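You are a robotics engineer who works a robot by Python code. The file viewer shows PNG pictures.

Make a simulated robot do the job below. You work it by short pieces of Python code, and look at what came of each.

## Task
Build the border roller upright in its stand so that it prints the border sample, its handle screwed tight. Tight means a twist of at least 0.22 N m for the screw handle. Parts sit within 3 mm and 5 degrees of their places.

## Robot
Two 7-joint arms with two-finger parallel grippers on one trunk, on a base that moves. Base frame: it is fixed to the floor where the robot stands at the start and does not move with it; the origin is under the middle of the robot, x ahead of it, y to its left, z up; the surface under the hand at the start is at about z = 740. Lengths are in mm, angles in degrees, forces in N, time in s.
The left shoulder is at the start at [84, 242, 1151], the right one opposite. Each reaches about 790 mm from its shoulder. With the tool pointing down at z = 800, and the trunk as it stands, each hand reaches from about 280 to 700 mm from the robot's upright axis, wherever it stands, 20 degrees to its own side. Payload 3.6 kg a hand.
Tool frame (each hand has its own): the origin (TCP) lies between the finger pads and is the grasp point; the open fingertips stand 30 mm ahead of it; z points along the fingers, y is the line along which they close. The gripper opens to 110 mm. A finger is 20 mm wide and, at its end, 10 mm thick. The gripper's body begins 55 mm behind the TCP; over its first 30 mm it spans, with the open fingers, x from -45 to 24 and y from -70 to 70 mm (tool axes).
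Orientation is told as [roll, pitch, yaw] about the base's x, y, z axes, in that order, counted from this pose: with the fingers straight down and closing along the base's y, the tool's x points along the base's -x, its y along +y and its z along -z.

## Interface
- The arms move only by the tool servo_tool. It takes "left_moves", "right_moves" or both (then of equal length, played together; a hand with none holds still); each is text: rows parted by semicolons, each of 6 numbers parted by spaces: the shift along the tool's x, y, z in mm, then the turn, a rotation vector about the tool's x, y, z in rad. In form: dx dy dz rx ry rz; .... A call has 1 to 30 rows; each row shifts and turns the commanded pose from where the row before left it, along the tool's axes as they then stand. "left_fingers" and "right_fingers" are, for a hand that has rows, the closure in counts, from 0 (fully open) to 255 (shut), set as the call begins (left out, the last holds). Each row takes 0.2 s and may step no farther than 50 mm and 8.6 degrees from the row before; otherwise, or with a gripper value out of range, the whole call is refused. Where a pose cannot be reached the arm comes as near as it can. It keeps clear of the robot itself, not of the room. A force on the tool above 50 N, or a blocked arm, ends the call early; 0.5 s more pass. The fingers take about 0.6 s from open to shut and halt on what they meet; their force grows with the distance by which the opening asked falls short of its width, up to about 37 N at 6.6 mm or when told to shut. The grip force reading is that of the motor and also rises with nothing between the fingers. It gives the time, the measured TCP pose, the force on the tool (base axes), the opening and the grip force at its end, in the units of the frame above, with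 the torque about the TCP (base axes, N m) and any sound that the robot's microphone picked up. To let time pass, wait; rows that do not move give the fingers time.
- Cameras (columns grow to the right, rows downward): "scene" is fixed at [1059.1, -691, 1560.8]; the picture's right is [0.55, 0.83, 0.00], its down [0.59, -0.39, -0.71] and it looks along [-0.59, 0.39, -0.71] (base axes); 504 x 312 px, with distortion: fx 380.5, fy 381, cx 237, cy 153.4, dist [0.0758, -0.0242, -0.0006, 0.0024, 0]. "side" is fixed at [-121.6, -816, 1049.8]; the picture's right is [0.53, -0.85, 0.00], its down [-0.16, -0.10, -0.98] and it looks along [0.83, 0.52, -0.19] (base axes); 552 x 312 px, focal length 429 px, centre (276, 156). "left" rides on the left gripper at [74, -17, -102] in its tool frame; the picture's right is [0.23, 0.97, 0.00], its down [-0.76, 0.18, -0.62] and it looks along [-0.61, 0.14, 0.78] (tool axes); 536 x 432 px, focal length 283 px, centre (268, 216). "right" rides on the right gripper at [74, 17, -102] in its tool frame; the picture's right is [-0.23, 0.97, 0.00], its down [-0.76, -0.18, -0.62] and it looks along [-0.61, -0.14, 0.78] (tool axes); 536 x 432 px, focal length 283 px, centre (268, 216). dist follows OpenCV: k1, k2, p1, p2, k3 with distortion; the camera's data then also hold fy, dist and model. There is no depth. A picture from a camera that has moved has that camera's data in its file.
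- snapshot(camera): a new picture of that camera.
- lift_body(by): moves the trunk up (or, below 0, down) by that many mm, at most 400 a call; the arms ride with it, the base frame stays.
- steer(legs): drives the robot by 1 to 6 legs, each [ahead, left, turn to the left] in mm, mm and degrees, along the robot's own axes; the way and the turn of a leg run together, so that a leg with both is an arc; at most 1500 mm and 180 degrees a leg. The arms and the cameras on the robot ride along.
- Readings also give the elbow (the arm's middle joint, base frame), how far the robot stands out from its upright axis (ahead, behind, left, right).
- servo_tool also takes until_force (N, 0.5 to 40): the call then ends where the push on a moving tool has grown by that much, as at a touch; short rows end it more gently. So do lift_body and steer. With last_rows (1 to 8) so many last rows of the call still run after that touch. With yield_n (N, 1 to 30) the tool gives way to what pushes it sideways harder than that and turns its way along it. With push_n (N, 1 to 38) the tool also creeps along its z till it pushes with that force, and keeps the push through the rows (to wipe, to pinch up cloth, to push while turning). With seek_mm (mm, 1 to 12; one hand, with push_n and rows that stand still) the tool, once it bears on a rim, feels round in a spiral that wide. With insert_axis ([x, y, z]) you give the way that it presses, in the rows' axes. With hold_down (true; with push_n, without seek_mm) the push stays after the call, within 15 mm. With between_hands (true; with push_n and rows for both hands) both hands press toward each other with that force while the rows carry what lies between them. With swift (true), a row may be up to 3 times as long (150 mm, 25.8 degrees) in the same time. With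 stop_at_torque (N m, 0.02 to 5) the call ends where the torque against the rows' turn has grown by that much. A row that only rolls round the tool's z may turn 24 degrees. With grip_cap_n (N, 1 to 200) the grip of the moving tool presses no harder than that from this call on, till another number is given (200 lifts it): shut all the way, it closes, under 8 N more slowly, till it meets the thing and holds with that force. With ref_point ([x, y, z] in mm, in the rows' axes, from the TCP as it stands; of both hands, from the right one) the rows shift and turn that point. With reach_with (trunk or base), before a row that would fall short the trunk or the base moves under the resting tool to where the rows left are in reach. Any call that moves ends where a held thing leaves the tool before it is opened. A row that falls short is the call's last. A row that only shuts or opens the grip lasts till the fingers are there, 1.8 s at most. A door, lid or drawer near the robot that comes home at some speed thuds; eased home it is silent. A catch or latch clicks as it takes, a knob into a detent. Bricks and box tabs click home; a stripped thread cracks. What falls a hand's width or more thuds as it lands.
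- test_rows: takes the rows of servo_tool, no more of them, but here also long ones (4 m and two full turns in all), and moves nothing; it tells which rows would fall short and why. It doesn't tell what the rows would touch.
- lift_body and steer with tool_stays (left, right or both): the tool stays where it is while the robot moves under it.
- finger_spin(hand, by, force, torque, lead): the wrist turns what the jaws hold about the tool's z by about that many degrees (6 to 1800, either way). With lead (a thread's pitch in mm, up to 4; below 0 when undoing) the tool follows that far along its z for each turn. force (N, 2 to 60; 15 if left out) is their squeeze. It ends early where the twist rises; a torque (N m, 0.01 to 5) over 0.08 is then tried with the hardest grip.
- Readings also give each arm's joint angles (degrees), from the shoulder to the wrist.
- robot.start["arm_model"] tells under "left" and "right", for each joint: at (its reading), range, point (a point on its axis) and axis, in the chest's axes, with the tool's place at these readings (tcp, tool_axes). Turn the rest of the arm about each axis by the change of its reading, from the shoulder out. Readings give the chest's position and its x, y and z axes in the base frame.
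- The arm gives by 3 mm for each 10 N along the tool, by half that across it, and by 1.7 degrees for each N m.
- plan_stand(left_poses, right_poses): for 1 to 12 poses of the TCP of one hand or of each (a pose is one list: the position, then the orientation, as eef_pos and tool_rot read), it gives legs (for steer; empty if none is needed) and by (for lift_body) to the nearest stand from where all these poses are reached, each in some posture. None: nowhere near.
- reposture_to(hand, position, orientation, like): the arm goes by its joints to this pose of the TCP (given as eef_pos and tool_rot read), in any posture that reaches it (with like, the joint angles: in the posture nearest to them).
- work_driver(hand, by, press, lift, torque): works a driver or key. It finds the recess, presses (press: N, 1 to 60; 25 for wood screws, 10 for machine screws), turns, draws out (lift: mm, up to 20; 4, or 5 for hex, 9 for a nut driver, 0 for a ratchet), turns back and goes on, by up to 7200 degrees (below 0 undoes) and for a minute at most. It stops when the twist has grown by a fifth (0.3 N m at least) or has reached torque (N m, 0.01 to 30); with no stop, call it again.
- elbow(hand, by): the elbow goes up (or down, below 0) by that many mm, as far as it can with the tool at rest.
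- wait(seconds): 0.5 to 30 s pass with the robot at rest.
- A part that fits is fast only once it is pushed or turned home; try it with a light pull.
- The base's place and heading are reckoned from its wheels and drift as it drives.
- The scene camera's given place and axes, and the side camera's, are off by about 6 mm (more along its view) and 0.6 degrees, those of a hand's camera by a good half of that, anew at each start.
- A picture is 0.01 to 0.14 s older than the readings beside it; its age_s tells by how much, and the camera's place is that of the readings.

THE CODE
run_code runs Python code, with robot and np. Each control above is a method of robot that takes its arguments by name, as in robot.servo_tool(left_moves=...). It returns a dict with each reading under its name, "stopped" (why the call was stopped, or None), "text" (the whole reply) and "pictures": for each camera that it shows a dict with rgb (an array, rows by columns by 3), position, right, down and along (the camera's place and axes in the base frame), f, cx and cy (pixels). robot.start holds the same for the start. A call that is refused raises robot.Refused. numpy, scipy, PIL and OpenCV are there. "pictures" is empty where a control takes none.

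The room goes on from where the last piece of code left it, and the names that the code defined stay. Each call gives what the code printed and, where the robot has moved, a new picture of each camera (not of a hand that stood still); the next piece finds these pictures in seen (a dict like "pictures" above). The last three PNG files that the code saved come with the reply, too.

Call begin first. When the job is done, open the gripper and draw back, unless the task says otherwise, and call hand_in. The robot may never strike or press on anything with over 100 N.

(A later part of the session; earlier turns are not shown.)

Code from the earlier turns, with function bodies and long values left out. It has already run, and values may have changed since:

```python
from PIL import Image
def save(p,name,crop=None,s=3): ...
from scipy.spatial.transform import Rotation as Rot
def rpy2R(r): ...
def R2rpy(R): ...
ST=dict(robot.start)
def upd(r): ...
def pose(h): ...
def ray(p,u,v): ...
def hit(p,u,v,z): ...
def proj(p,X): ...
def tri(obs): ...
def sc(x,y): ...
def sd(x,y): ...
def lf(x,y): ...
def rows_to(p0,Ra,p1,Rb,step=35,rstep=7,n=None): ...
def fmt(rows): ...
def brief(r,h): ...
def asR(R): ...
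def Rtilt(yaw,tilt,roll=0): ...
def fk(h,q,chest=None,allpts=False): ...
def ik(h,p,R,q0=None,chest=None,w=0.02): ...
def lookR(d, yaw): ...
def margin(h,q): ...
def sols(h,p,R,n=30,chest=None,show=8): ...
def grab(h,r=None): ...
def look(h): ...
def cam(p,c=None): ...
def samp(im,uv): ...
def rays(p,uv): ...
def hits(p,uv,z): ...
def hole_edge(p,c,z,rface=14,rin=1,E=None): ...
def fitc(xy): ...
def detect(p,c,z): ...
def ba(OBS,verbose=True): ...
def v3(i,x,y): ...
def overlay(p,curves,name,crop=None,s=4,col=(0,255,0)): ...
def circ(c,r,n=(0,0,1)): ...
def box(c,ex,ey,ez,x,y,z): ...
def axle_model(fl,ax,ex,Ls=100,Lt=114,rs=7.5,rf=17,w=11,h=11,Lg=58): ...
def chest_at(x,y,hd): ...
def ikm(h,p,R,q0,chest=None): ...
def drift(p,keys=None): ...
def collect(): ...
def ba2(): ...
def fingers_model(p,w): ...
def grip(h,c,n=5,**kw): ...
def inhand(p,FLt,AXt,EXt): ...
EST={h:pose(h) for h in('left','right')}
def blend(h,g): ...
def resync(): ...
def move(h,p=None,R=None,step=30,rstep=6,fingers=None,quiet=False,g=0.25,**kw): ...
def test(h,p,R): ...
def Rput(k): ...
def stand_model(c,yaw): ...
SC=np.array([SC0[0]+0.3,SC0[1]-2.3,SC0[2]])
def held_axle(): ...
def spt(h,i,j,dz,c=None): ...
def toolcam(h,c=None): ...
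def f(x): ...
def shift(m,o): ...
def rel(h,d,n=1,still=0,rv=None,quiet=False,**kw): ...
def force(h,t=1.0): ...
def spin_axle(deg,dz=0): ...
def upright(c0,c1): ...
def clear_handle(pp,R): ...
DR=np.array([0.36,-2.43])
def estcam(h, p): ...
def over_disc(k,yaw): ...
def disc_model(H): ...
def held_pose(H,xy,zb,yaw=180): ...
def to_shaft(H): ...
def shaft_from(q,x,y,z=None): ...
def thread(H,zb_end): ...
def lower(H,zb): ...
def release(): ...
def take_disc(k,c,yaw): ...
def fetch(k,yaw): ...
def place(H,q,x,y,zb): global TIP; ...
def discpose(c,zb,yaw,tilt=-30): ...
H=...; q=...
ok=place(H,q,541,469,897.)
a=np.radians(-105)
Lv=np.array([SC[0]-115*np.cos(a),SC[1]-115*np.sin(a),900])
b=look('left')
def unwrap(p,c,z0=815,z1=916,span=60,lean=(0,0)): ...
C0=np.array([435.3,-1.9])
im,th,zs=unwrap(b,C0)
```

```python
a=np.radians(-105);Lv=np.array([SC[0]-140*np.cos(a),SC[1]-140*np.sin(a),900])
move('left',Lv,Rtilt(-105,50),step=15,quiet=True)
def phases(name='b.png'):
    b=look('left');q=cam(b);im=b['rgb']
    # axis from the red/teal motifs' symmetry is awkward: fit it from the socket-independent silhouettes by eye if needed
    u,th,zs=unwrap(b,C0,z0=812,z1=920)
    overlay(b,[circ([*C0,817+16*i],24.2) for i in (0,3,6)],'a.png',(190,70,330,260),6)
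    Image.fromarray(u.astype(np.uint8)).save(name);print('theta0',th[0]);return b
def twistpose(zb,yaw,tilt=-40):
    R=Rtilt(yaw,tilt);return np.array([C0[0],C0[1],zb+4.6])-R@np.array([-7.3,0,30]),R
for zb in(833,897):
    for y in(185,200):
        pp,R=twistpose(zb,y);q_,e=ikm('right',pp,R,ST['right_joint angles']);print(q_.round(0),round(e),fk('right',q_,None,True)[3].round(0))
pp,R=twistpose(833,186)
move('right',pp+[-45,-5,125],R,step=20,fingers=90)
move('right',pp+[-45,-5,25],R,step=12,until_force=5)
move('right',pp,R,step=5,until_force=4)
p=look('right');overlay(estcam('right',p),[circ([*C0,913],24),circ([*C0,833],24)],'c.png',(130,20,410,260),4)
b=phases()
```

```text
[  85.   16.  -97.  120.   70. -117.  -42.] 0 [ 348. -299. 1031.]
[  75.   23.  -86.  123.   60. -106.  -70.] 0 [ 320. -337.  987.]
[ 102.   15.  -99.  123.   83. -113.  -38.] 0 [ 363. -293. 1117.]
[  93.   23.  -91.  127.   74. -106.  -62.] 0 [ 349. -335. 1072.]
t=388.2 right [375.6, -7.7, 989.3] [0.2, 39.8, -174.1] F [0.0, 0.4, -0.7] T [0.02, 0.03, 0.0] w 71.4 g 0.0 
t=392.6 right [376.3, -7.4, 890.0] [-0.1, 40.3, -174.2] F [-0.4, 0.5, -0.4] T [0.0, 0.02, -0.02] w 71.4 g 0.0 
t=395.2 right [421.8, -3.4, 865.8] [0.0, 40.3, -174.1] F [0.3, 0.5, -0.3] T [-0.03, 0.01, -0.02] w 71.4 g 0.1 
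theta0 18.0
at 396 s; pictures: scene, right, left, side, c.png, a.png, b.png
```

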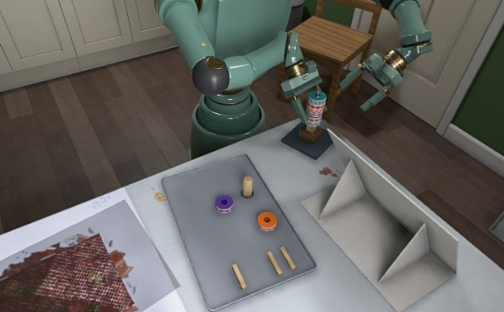

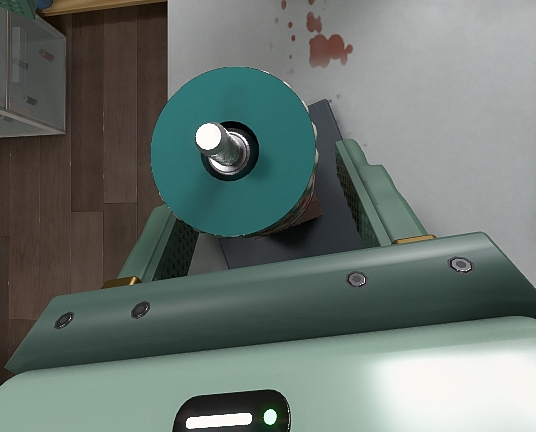

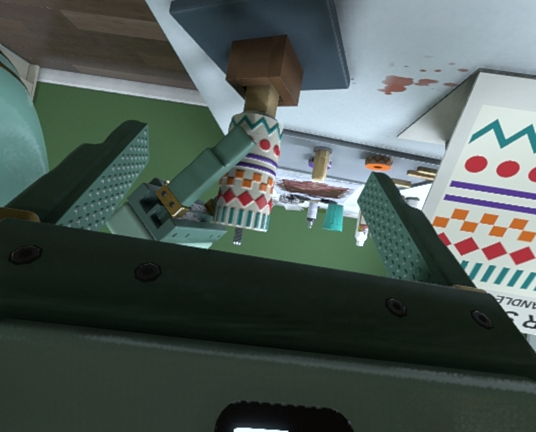

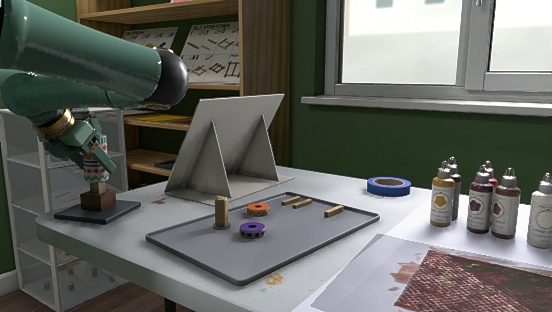

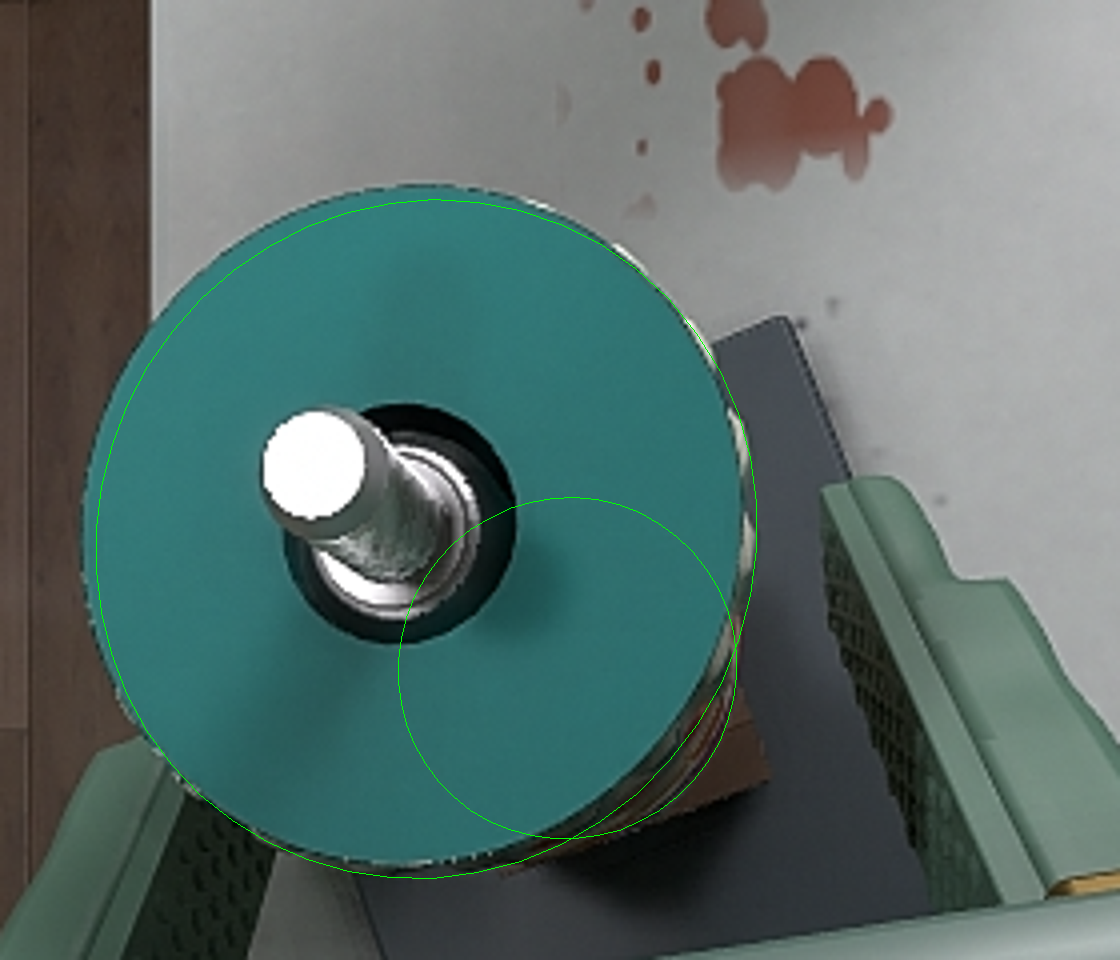

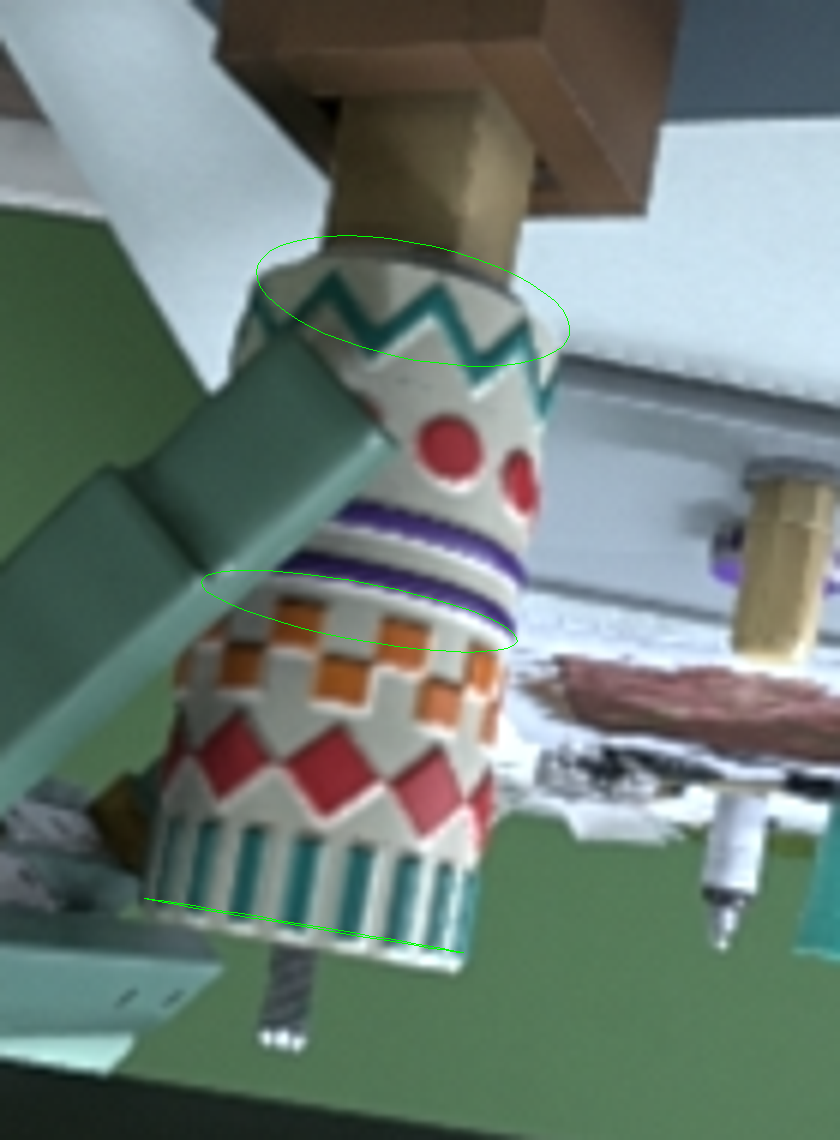

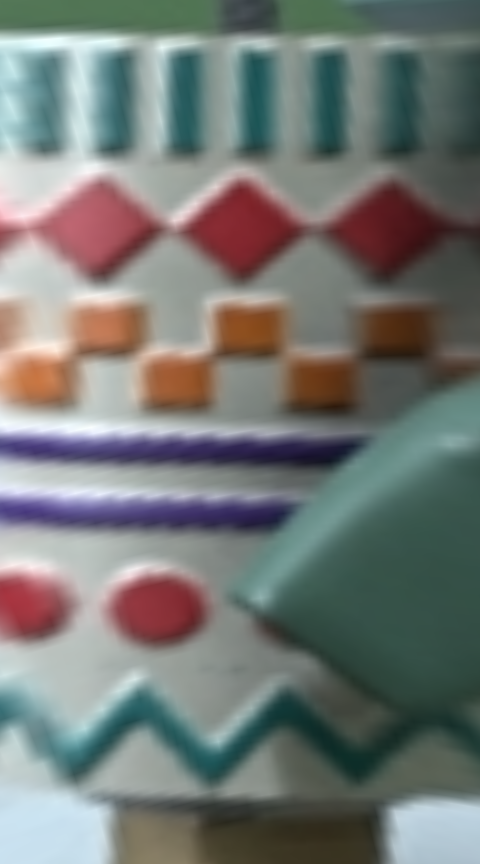

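```python
C1=C0+[0.6,0.6]
def twist(zb,deg,yaw0=186,go=True):
    R=Rtilt(yaw0,-40);pp=np.array([C1[0],C1[1],zb+5.0])-R@np.array([-7.3,0,30])
    r=move('right',pp,R,step=4,rstep=3,until_force=4,g=0,quiet=True)
    if r['stopped']: return
    grip('right',255,6,grip_cap_n=14)
    rel('right',[0,0,1.5],2,quiet=True)
    p,R=EST['right'];c=np.array([*C1,p[2]]);Q=Rot.from_euler('z',deg,degrees=True).as_matrix()
    move('right',c+Q@(p-c),Q@R,rstep=1.5,g=0)
    rel('right',[0,0,-1.5],2)
    grip('right',90,4)
twist(833,13.5)
p,R=EST['right'];move('right',p+[0,0,32],R,step=5,until_force=4,g=0)
b=phases()
```

```text
t=400.1 right [422.3, -2.1, 865.6] [-0.1, 39.7, -174.2] F [-0.3, -0.1, 0.2] T [0.0, 0.03, -0.02] w 48.9 g 11.5 
t=403.3 right [422.8, -5.7, 867.4] [0.0, 39.7, -160.5] F [0.1, 0.4, -0.4] T [-0.01, 0.03, 0.01] w 48.9 g 10.1 
t=404.0 right [423.9, -6.0, 865.5] [-0.1, 39.6, -160.6] F [-1.0, 1.2, 0.9] T [0.05, -0.02, 0.03] w 48.9 g 10.8 
t=405.1 right [423.6, -6.4, 865.2] [-0.1, 39.6, -160.6] F [-1.0, 0.2, 0.6] T [0.0, 0.02, 0.05] w 71.1 g 0.1 
t=406.9 right [423.0, -6.2, 898.0] [-0.2, 39.6, -160.6] F [-0.1, 1.3, -0.3] T [0.0, 0.0, -0.03] w 71.1 g 0.0 
theta0 18.0
at 407 s; pictures: scene, right, side, a.png, b.png
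```

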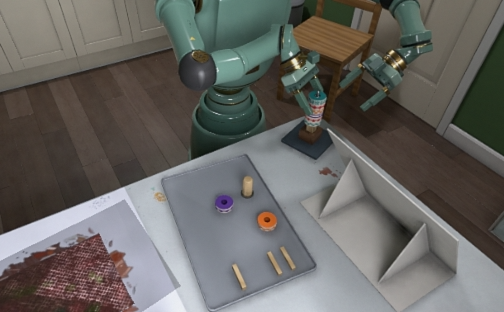

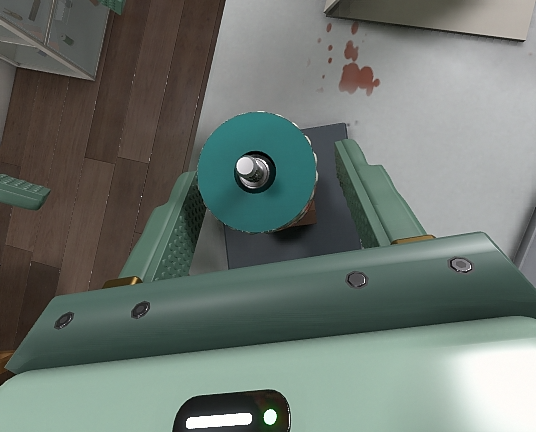

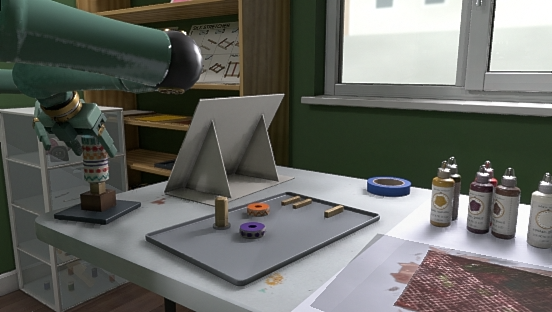

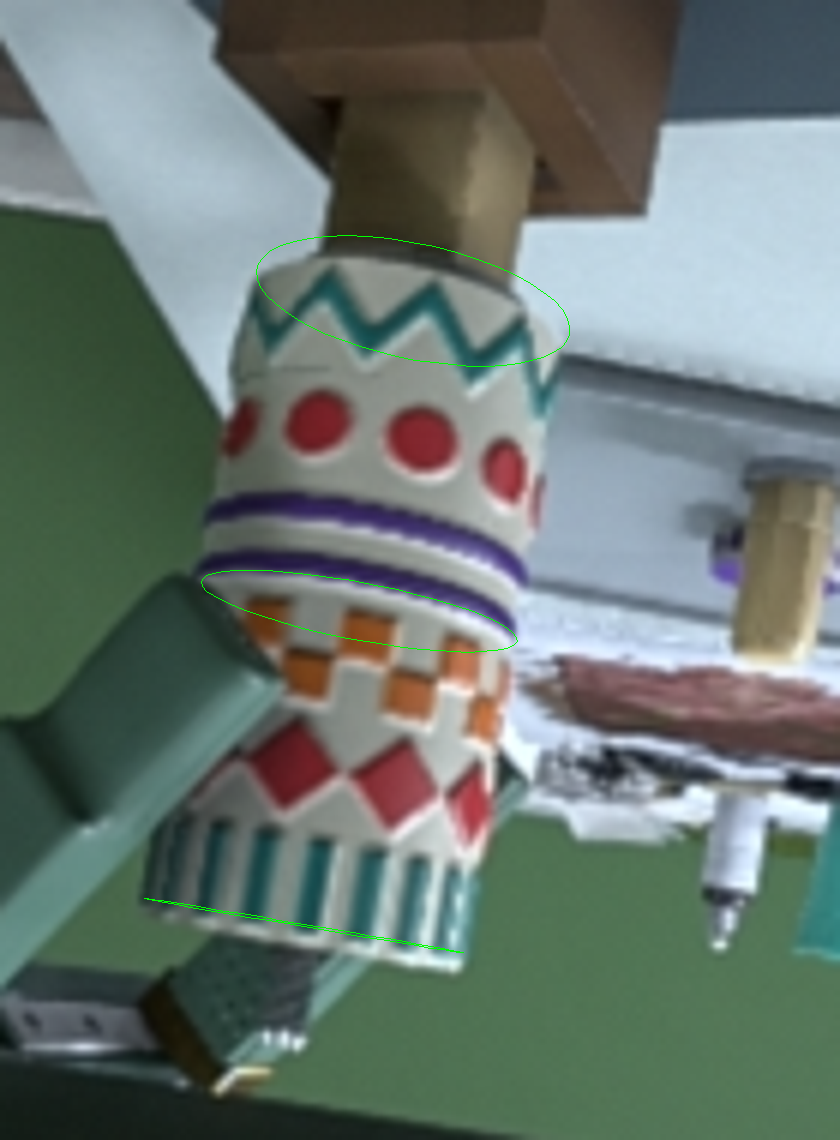

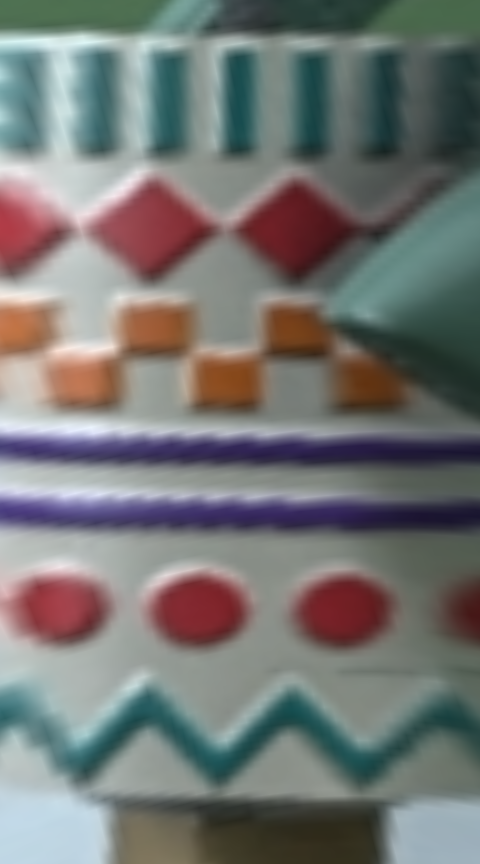

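```python
def twist(zb,deg,yaw0=190,cap=30):
    R=Rtilt(yaw0,-40);pp=np.array([C1[0],C1[1],zb+5.0])-R@np.array([-7.3,0,30])
    r=move('right',pp,R,step=4,rstep=3,until_force=4,g=0,quiet=True)
    if r['stopped']: return False
    grip('right',255,6,grip_cap_n=12);grip('right',255,3,grip_cap_n=cap)
    rel('right',[0,0,2],2,quiet=True)
    p,R=EST['right'];c=np.array([*C1,p[2]]);Q=Rot.from_euler('z',deg,degrees=True).as_matrix()
    move('right',c+Q@(p-c),Q@R,rstep=1.5,g=0)
    rel('right',[0,0,-2],2,quiet=True)
    grip('right',90,4);return True
ok=twist(833,5) and twist(881,9.5) and twist(897,4.5)
p,R=EST['right'];move('right',p+[-20,-5,40],R,step=6,until_force=4,g=0)
b=phases()
```

```text
t=412.7 right [422.2, -3.7, 865.4] [0.2, 39.7, -170.2] F [0.6, -1.9, 2.2] T [-0.08, -0.09, -0.04] w 49.2 g 10.3 
t=413.4 right [422.2, -4.1, 865.4] [0.0, 39.7, -170.2] F [1.3, 0.0, 2.3] T [0.11, -0.08, -0.04] w 49.3 g 28.0 
t=415.4 right [423.4, -5.2, 866.4] [-0.4, 39.9, -165.3] F [1.3, -0.2, -1.6] T [0.0, 0.02, 0.0] w 49.3 g 28.2 
t=417.2 right [422.7, -4.9, 866.1] [-0.3, 39.7, -165.3] F [0.3, -0.9, 1.0] T [0.02, -0.03, -0.03] w 71.0 g 0.0 
t=423.2 right [423.5, -3.1, 913.4] [0.1, 39.8, -170.1] F [-0.3, 0.6, -0.4] T [0.02, 0.01, -0.01] w 48.7 g 9.8 
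t=423.9 right [422.5, -3.3, 913.0] [0.0, 39.8, -170.1] F [-0.9, 0.0, -0.1] T [0.01, 0.0, 0.0] w 48.4 g 27.7 
t=426.3 right [423.0, -4.6, 914.4] [0.1, 39.8, -160.8] F [0.4, 0.1, -0.8] T [0.03, 0.03, -0.01] w 48.4 g 27.7 
t=428.2 right [422.4, -5.6, 912.9] [0.2, 39.9, -160.4] F [-0.7, 0.5, 0.1] T [0.0, 0.0, 0.03] w 71.5 g 0.0 
t=432.7 right [421.8, -2.7, 929.4] [0.3, 39.7, -170.1] F [-0.3, -0.5, 1.8] T [0.03, 0.05, -0.01] w 49.0 g 10.6 
t=433.4 right [422.1, -2.7, 929.4] [0.3, 39.7, -170.1] F [-0.4, -0.6, 1.8] T [0.01, 0.01, -0.03] w 48.5 g 28.1 
t=435.3 right [422.9, -3.9, 930.1] [0.1, 39.8, -165.6] F [1.0, 0.0, -0.6] T [0.01, -0.03, 0.02] w 48.5 g 28.2 
t=437.1 right [422.8, -4.8, 929.6] [0.0, 39.8, -165.6] F [0.1, -0.6, -0.6] T [-0.03, 0.0, 0.04] w 71.7 g 0.1 
t=439.3 right [403.5, -8.6, 969.6] [0.0, 39.7, -165.7] F [-0.1, 0.0, -0.1] T [0.02, -0.01, 0.0] w 71.7 g 0.1 
theta0 18.0
at 440 s; pictures: scene, right, side, a.png, b.png
```

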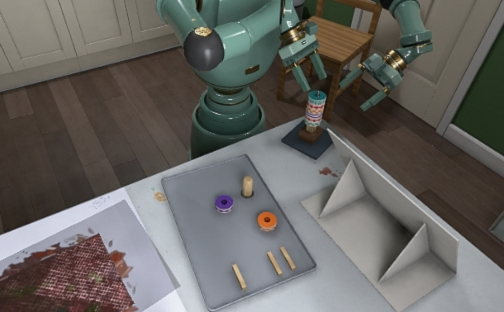

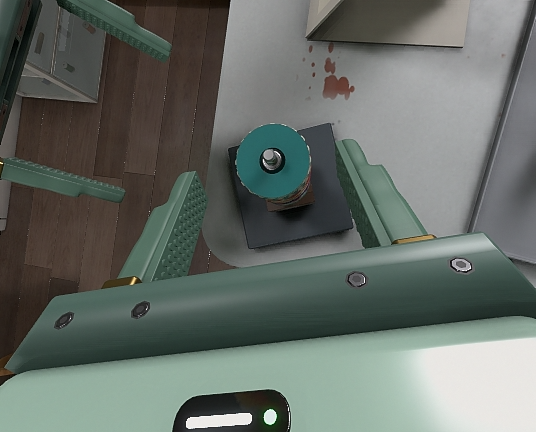

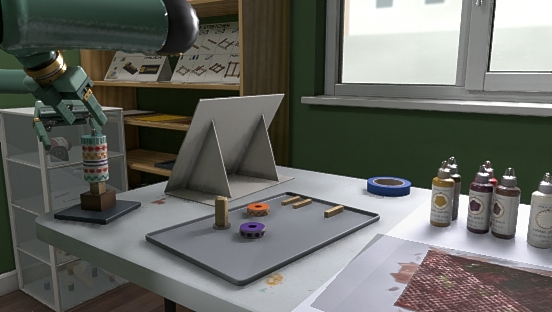

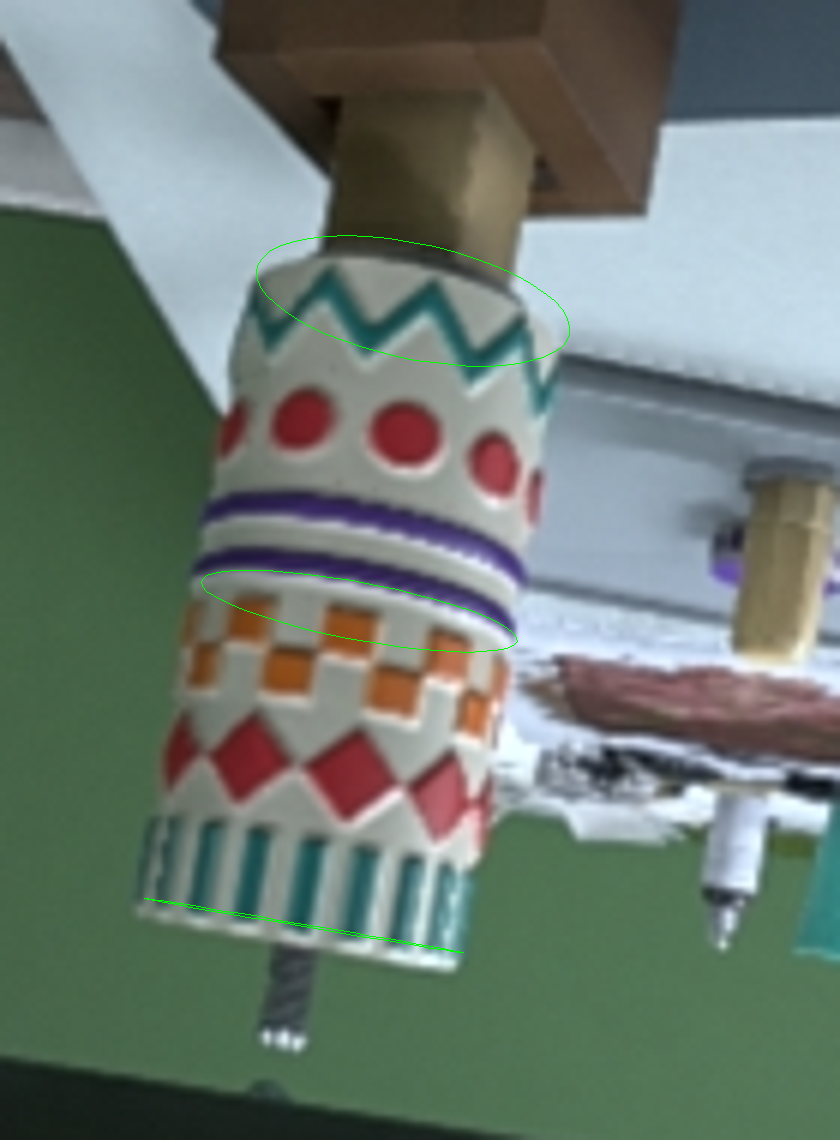

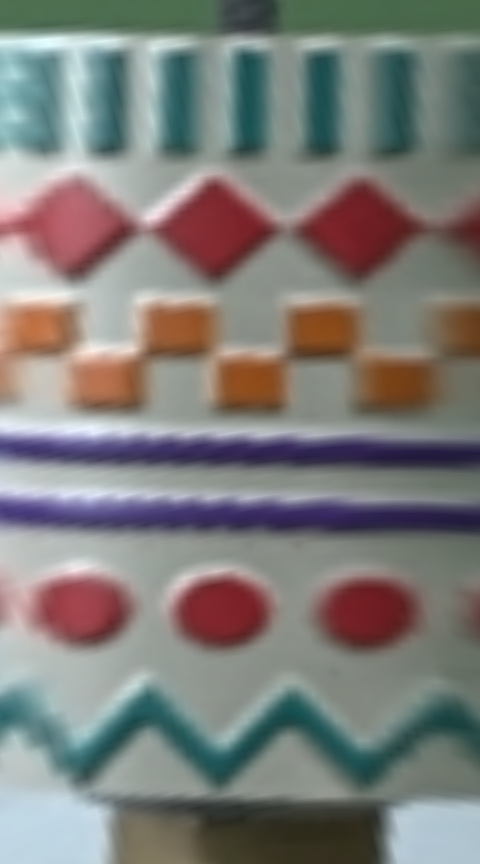

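```python
p,R=EST['right'];move('right',[400,-30,1005],R,step=15,quiet=True)
move('right',[440,-230,980],Rtilt(150,-15),quiet=True)
HP=np.array([506.8,-289.3])+DR
move('right',[HP[0],HP[1],890],Rtilt(110,0),fingers=120,step=20)
move('right',[HP[0],HP[1],850],Rtilt(110,0),step=10,until_force=4);print(ST['right_joint angles'])
ph1=estcam('right',look('right'))
def octa(c,z,af,a0):
    t=np.radians(a0+22.5+45*np.arange(9));r=af/2/np.cos(np.pi/8);return np.c_[c[0]+r*np.cos(t),c[1]+r*np.sin(t),np.full(9,z)]
overlay(ph1,[circ([*HP,746],17),[[*HP,802]]],'a.png',(200,50,320,170),9)
move('right',[HP[0]+5,HP[1],850],Rtilt(170,-30),step=10);print(ST['right_joint angles'])
ph2=estcam('right',look('right'))
overlay(ph2,[circ([*HP,746],17),[[*HP,802]]],'b.png',(210,110,330,230),9)
```

```text
t=445.2 right [507.9, -291.5, 891.2] [0.3, -0.1, 109.9] F [0.4, 0.0, -0.8] T [-0.02, 0.0, -0.02] w 58.6 g 0.0 
t=447.3 right [506.2, -291.4, 848.4] [0.2, 0.0, 110.0] F [-0.3, 1.0, 0.0] T [-0.03, -0.02, 0.03] w 58.6 g 0.1 
[94.0, 49.5, -93.1, 91.0, 114.3, -97.3, -38.4]
t=450.6 right [511.7, -291.9, 849.2] [0.1, 30.0, 169.9] F [-0.1, -0.5, 0.2] T [0.03, 0.01, 0.02] w 58.6 g 0.0 
[86.4, 58.4, -90.8, 112.9, 71.4, -82.5, -82.9]
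at 451 s; pictures: scene, right, side, a.png, b.png
```

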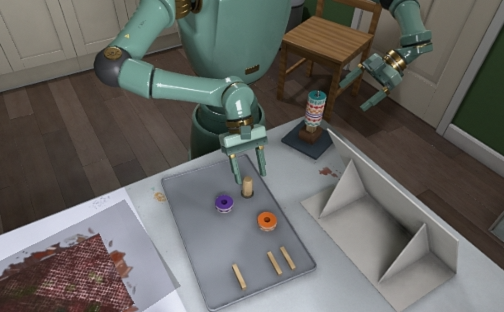

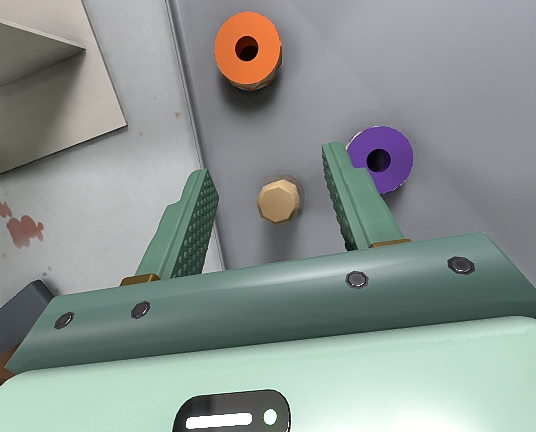

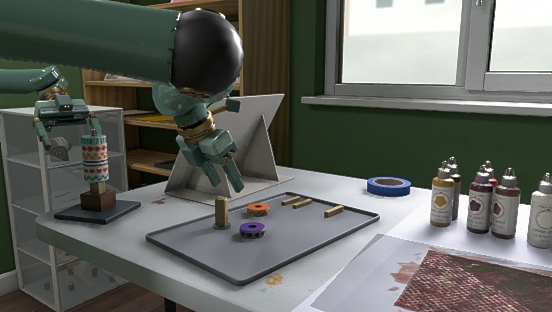

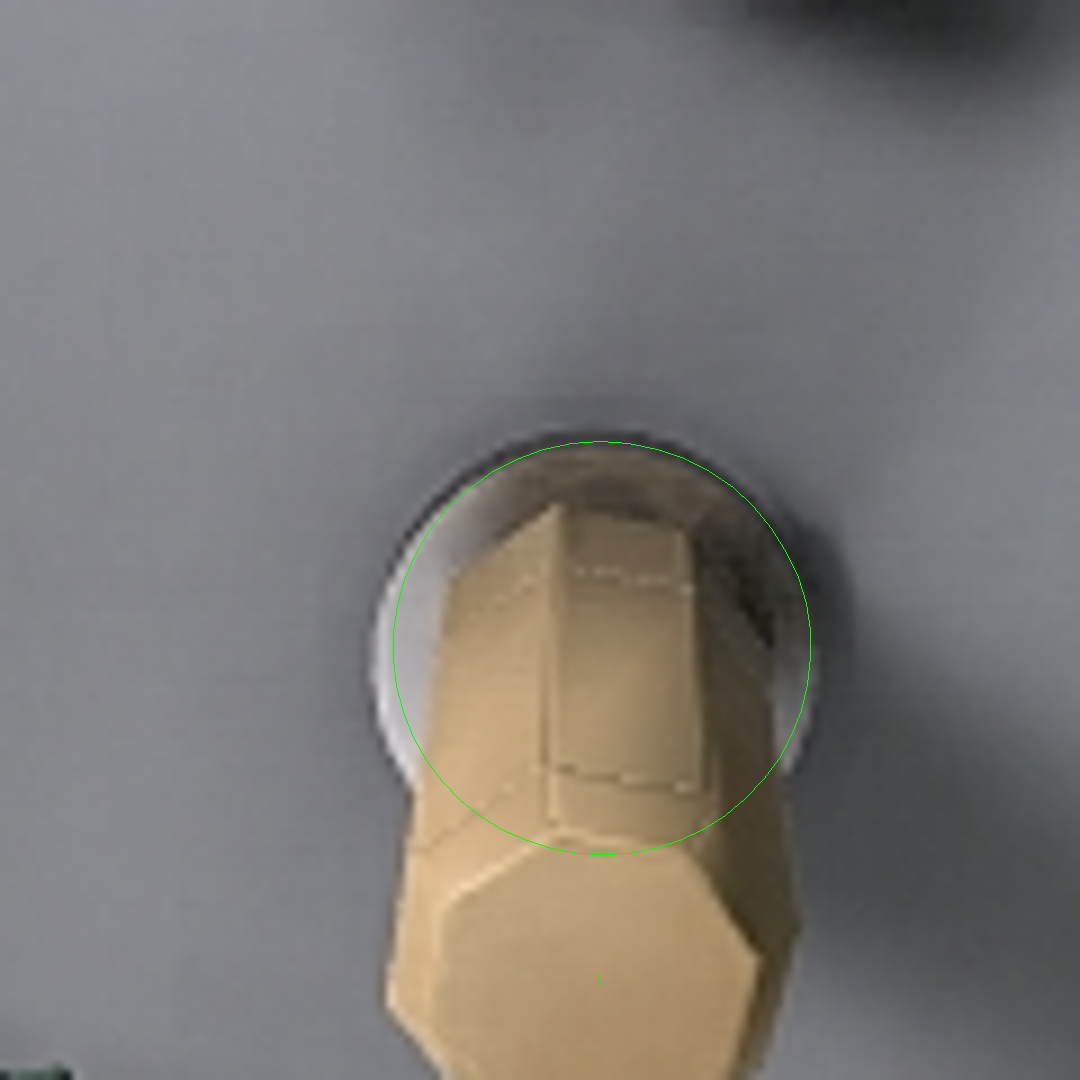

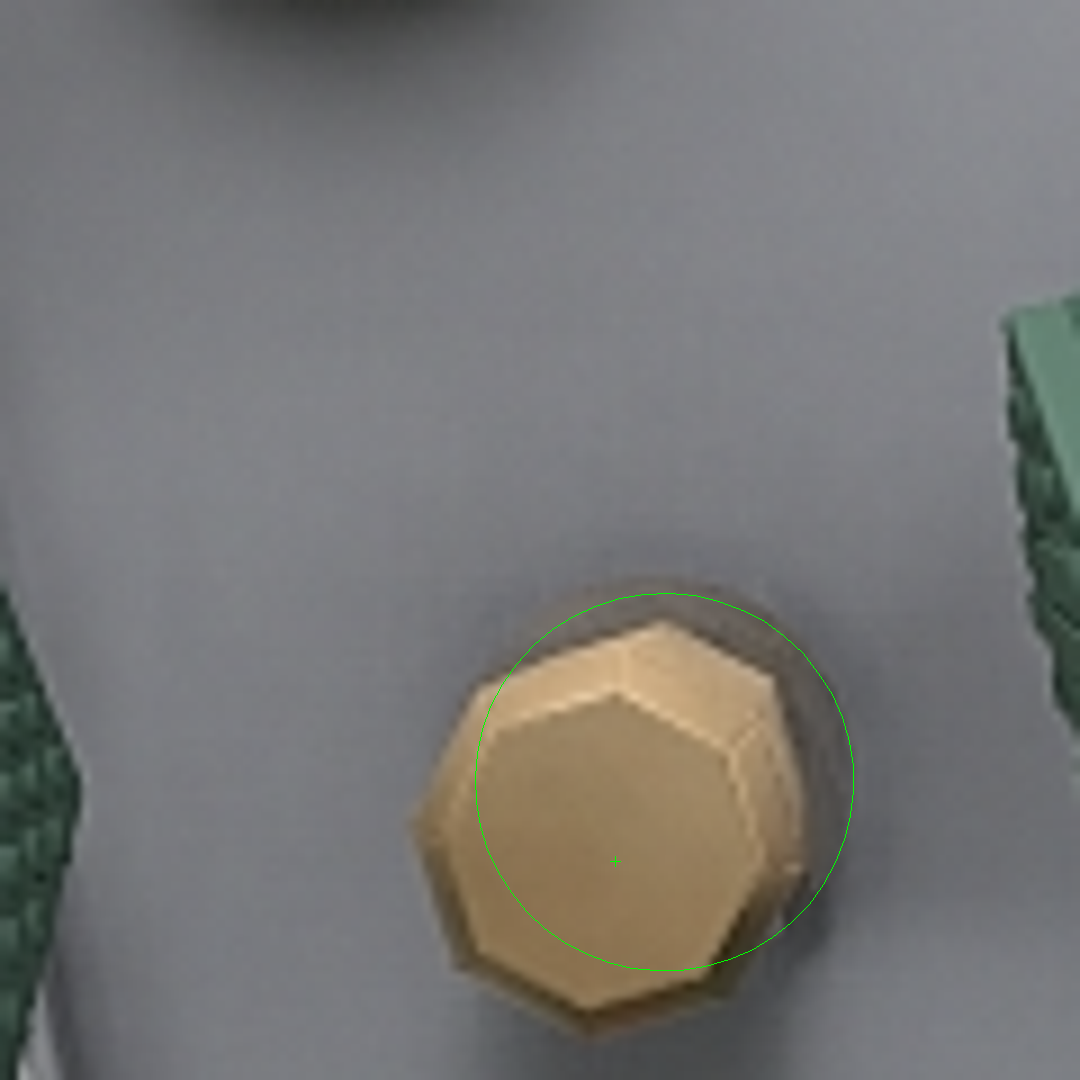

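```python
def octfit(q,pts,x0,y0,z):
    W=np.array([hit(cam(q),x0+x/9,y0+y/9,z)[:2] for x,y in pts]);c,r=fitc(W)
    a=np.degrees(np.arctan2(*(W-c).T[::-1]));m=np.degrees(np.angle(np.exp(8j*np.radians(a-22.5)).mean()))/8
    return c,r,m
o2=octfit(ph2,[(615,693),(730,753),(766,870),(706,976),(588,1012),(479,952),(440,842),(494,732)],210,110,802);print(o2)
o1=octfit(ph1,[(553,831),(680,853),(757,960),(443,906),(430,1031)],200,50,802);print(o1)
print(tri([(cam(ph1),200+593/9,50+995/9),(cam(ph2),210+602/9,110+854/9)]))
fa=(o1[2]+o2[2])/2
yawH=min([fa+45*k for k in range(8)],key=lambda y:abs(y-125));print(yawH)
Hc=(o1[0]+o2[0])/2
move('right',[*Hc,850],Rtilt(yawH,0),step=10,fingers=140)
ph3=estcam('right',look('right'))
overlay(ph3,[circ([*Hc,746],18),octa(Hc,802,2*o2[1]*np.cos(np.pi/8),fa),octa(Hc,798,25,fa)],'a.png',(200,80,330,210),8)
```

```text
(array([ 507.99, -291.07]), np.float64(11.064174628324885), np.float64(-3.179611545688215))
(array([ 507.65, -291.08]), np.float64(10.86196048965866), np.float64(-2.1989402269862444))
(array([ 507.74, -291.13,  802.96]), [array([-0.5, -0.1]), array([0.1, 0.5])])
132.31072411366276
t=453.0 right [507.0, -291.1, 848.4] [0.0, 0.0, 132.1] F [-0.4, -0.2, 0.3] T [-0.03, -0.03, 0.0] w 49.3 g 0.1
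at 454 s; pictures: scene, right, side, a.png
```

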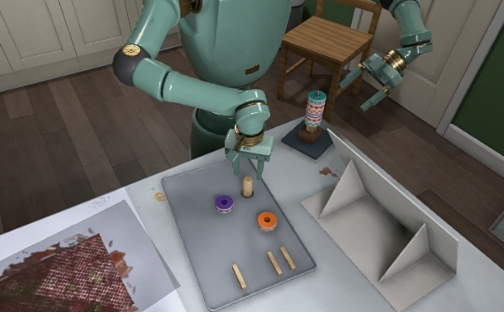

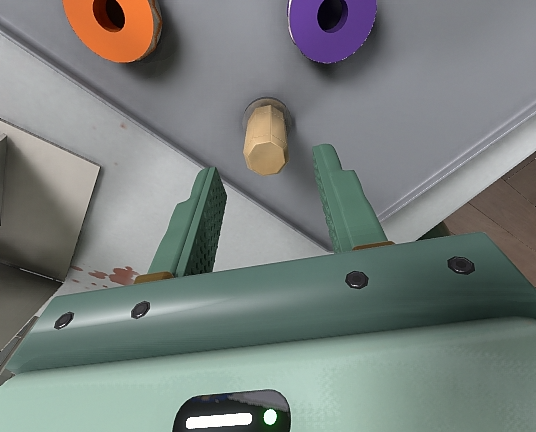

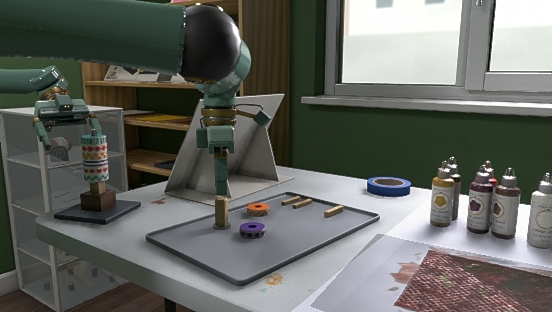

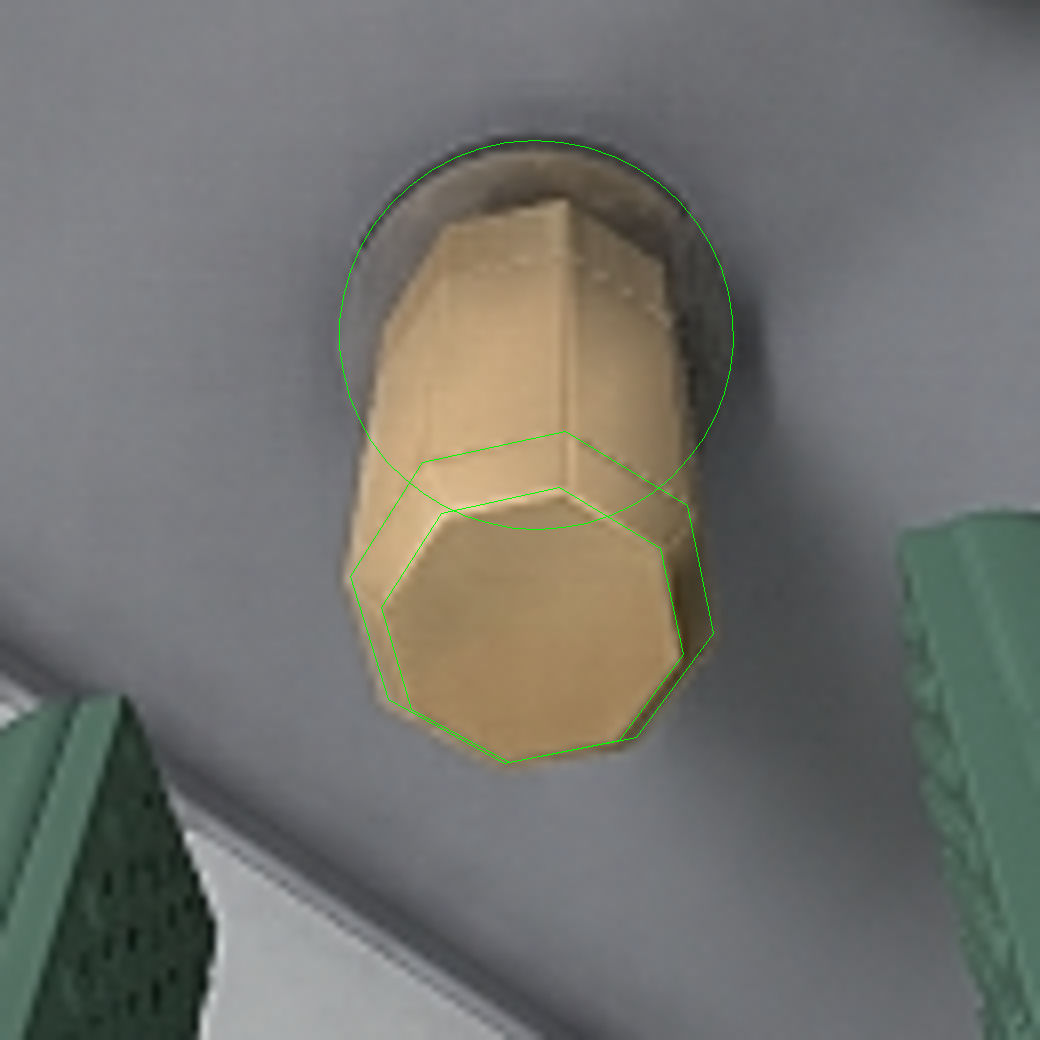

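```python
RH=Rtilt(yawH,0)
r=move('right',[*Hc,815],RH,step=5,until_force=4,g=0.1)
p=estcam('right',look('right'));overlay(p,[circ([*Hc,746],18),octa(Hc,802,20.4,fa)],'a.png',(200,80,330,240),6)
if not r['stopped']:
    r=move('right',[*Hc,792],RH,step=4,until_force=4,g=0.1)
    p=estcam('right',look('right'));overlay(p,[circ([*Hc,746],18),octa(Hc,802,20.4,fa)],'b.png',(200,100,330,260),6)
```

```text
t=455.3 right [508.9, -291.0, 816.0] [0.0, 0.0, 132.2] F [0.4, 0.5, 0.0] T [-0.03, 0.01, 0.01] w 49.3 g 0.0 
t=457.5 right [507.1, -292.6, 793.0] [0.0, 0.1, 132.2] F [0.6, -0.3, -0.5] T [-0.02, 0.03, 0.02] w 49.3 g 0.0
at 458 s; pictures: scene, right, side, a.png, b.png
```

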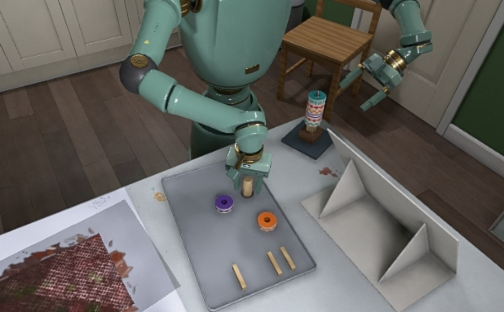

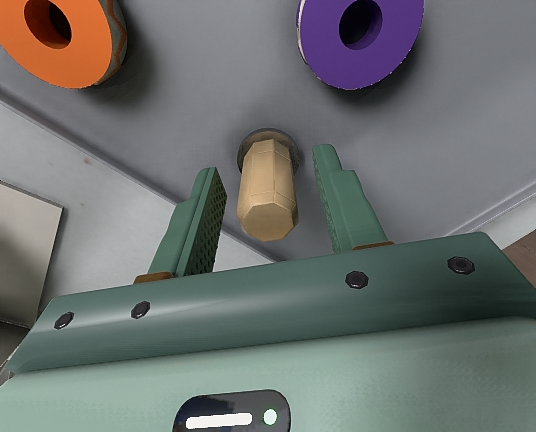

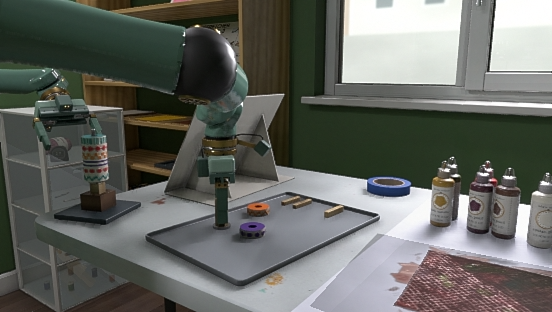

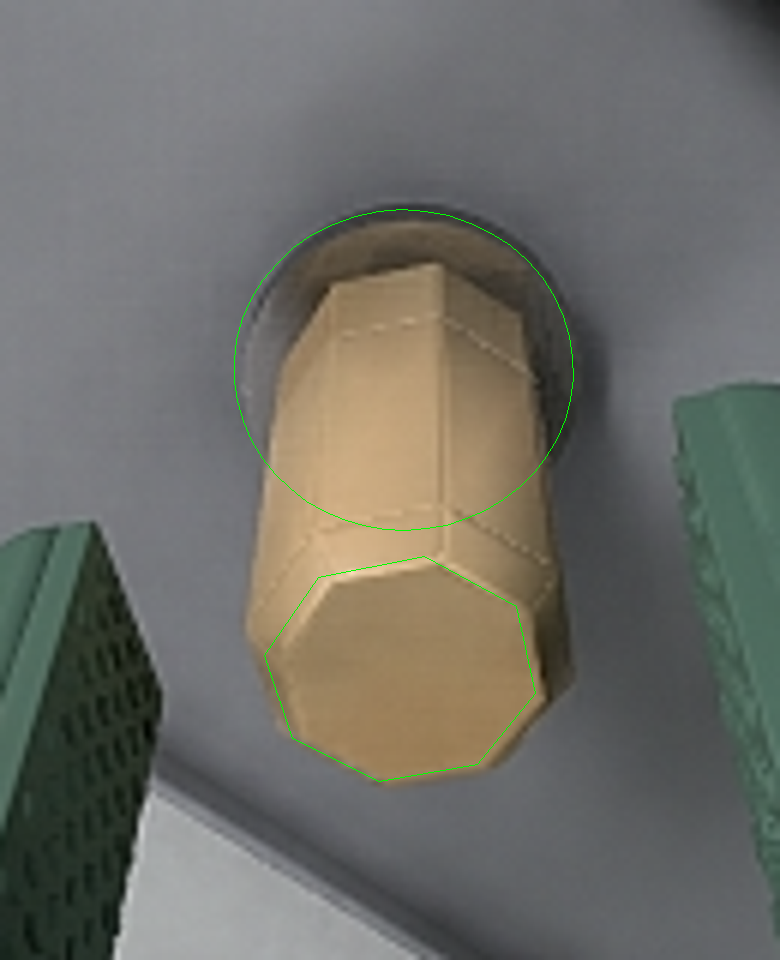

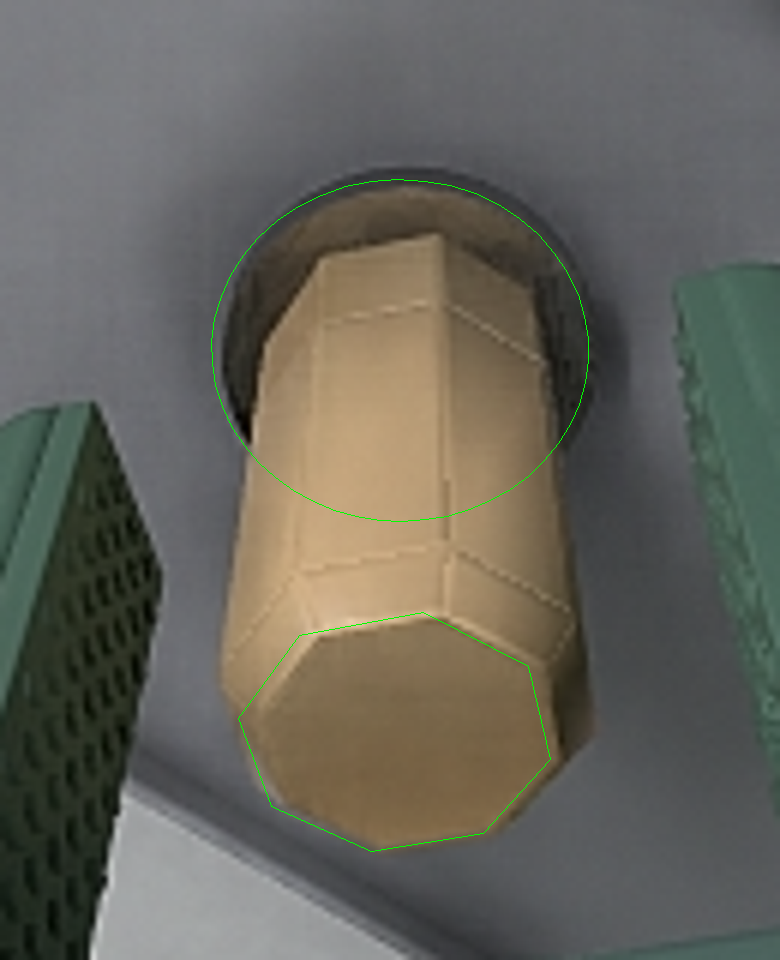

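```python
p,R=EST['right'];rel('right',R[:,1]*0.7,quiet=True)
grip('right',255,6,grip_cap_n=10);grip('right',255,3,grip_cap_n=200)
tpH,tRH=EST['right']
p=estcam('right',look('right'))
rel('right',[0,0,15],4,quiet=True)
move('right',[*tpH[:2],900],RH,step=20)
def handle_model(hz=50.):
    tp,tR=EST['right'];c=tp+tR@np.array([HX[0],HX[1],hz]);n=-tR[:,2]
    t=np.radians(22.5+45*np.arange(9));o=lambda z,af:np.array([tp+tR@np.array([HX[0]+af/2/np.cos(np.pi/8)*np.cos(x),HX[1]+af/2/np.cos(np.pi/8)*np.sin(x),z]) for x in t])
    return [circ(c,18,n),circ(c+4*n,18,n),o(hz-60,20.4)]
HX=np.zeros(2);HZ=tpH[2]-742;print(HZ)
p=estcam('right',look('right'));overlay(p,handle_model(HZ),'a.png',(200,100,330,260),6)
for y in(132,90,60):
    q_,e=ikm('right',[435,-2,990],Rtilt(y,0),[105,15,-85,105,140,-115,120-y]);print(y,q_.round(0),e)
```

```text
t=461.5 right [507.1, -292.7, 792.9] [0.0, 0.2, 132.2] F [0.0, -0.9, -0.4] T [-0.03, 0.01, 0.03] w 27.3 g 8.5 
t=462.2 right [507.3, -292.8, 793.1] [0.0, 0.1, 132.1] F [-0.7, 0.6, -0.2] T [-0.06, 0.01, -0.01] w 27.0 g 35.9 
t=465.3 right [506.7, -292.7, 901.1] [0.0, 0.1, 132.2] F [-0.3, -0.2, -0.4] T [-0.01, -0.03, -0.02] w 27.0 g 36.2 
50.100000106244806
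132 [ 111.   13.  -90.   93.  135. -111.  -15.] 0.002737103726730597
90 [ 111.   13.  -90.   93.  135. -111.   27.] 0.00273737624256441
60 [ 111.   13.  -90.   93.  135. -111.   57.] 0.0027377324258484118
at 466 s; pictures: scene, right, side, a.png
```

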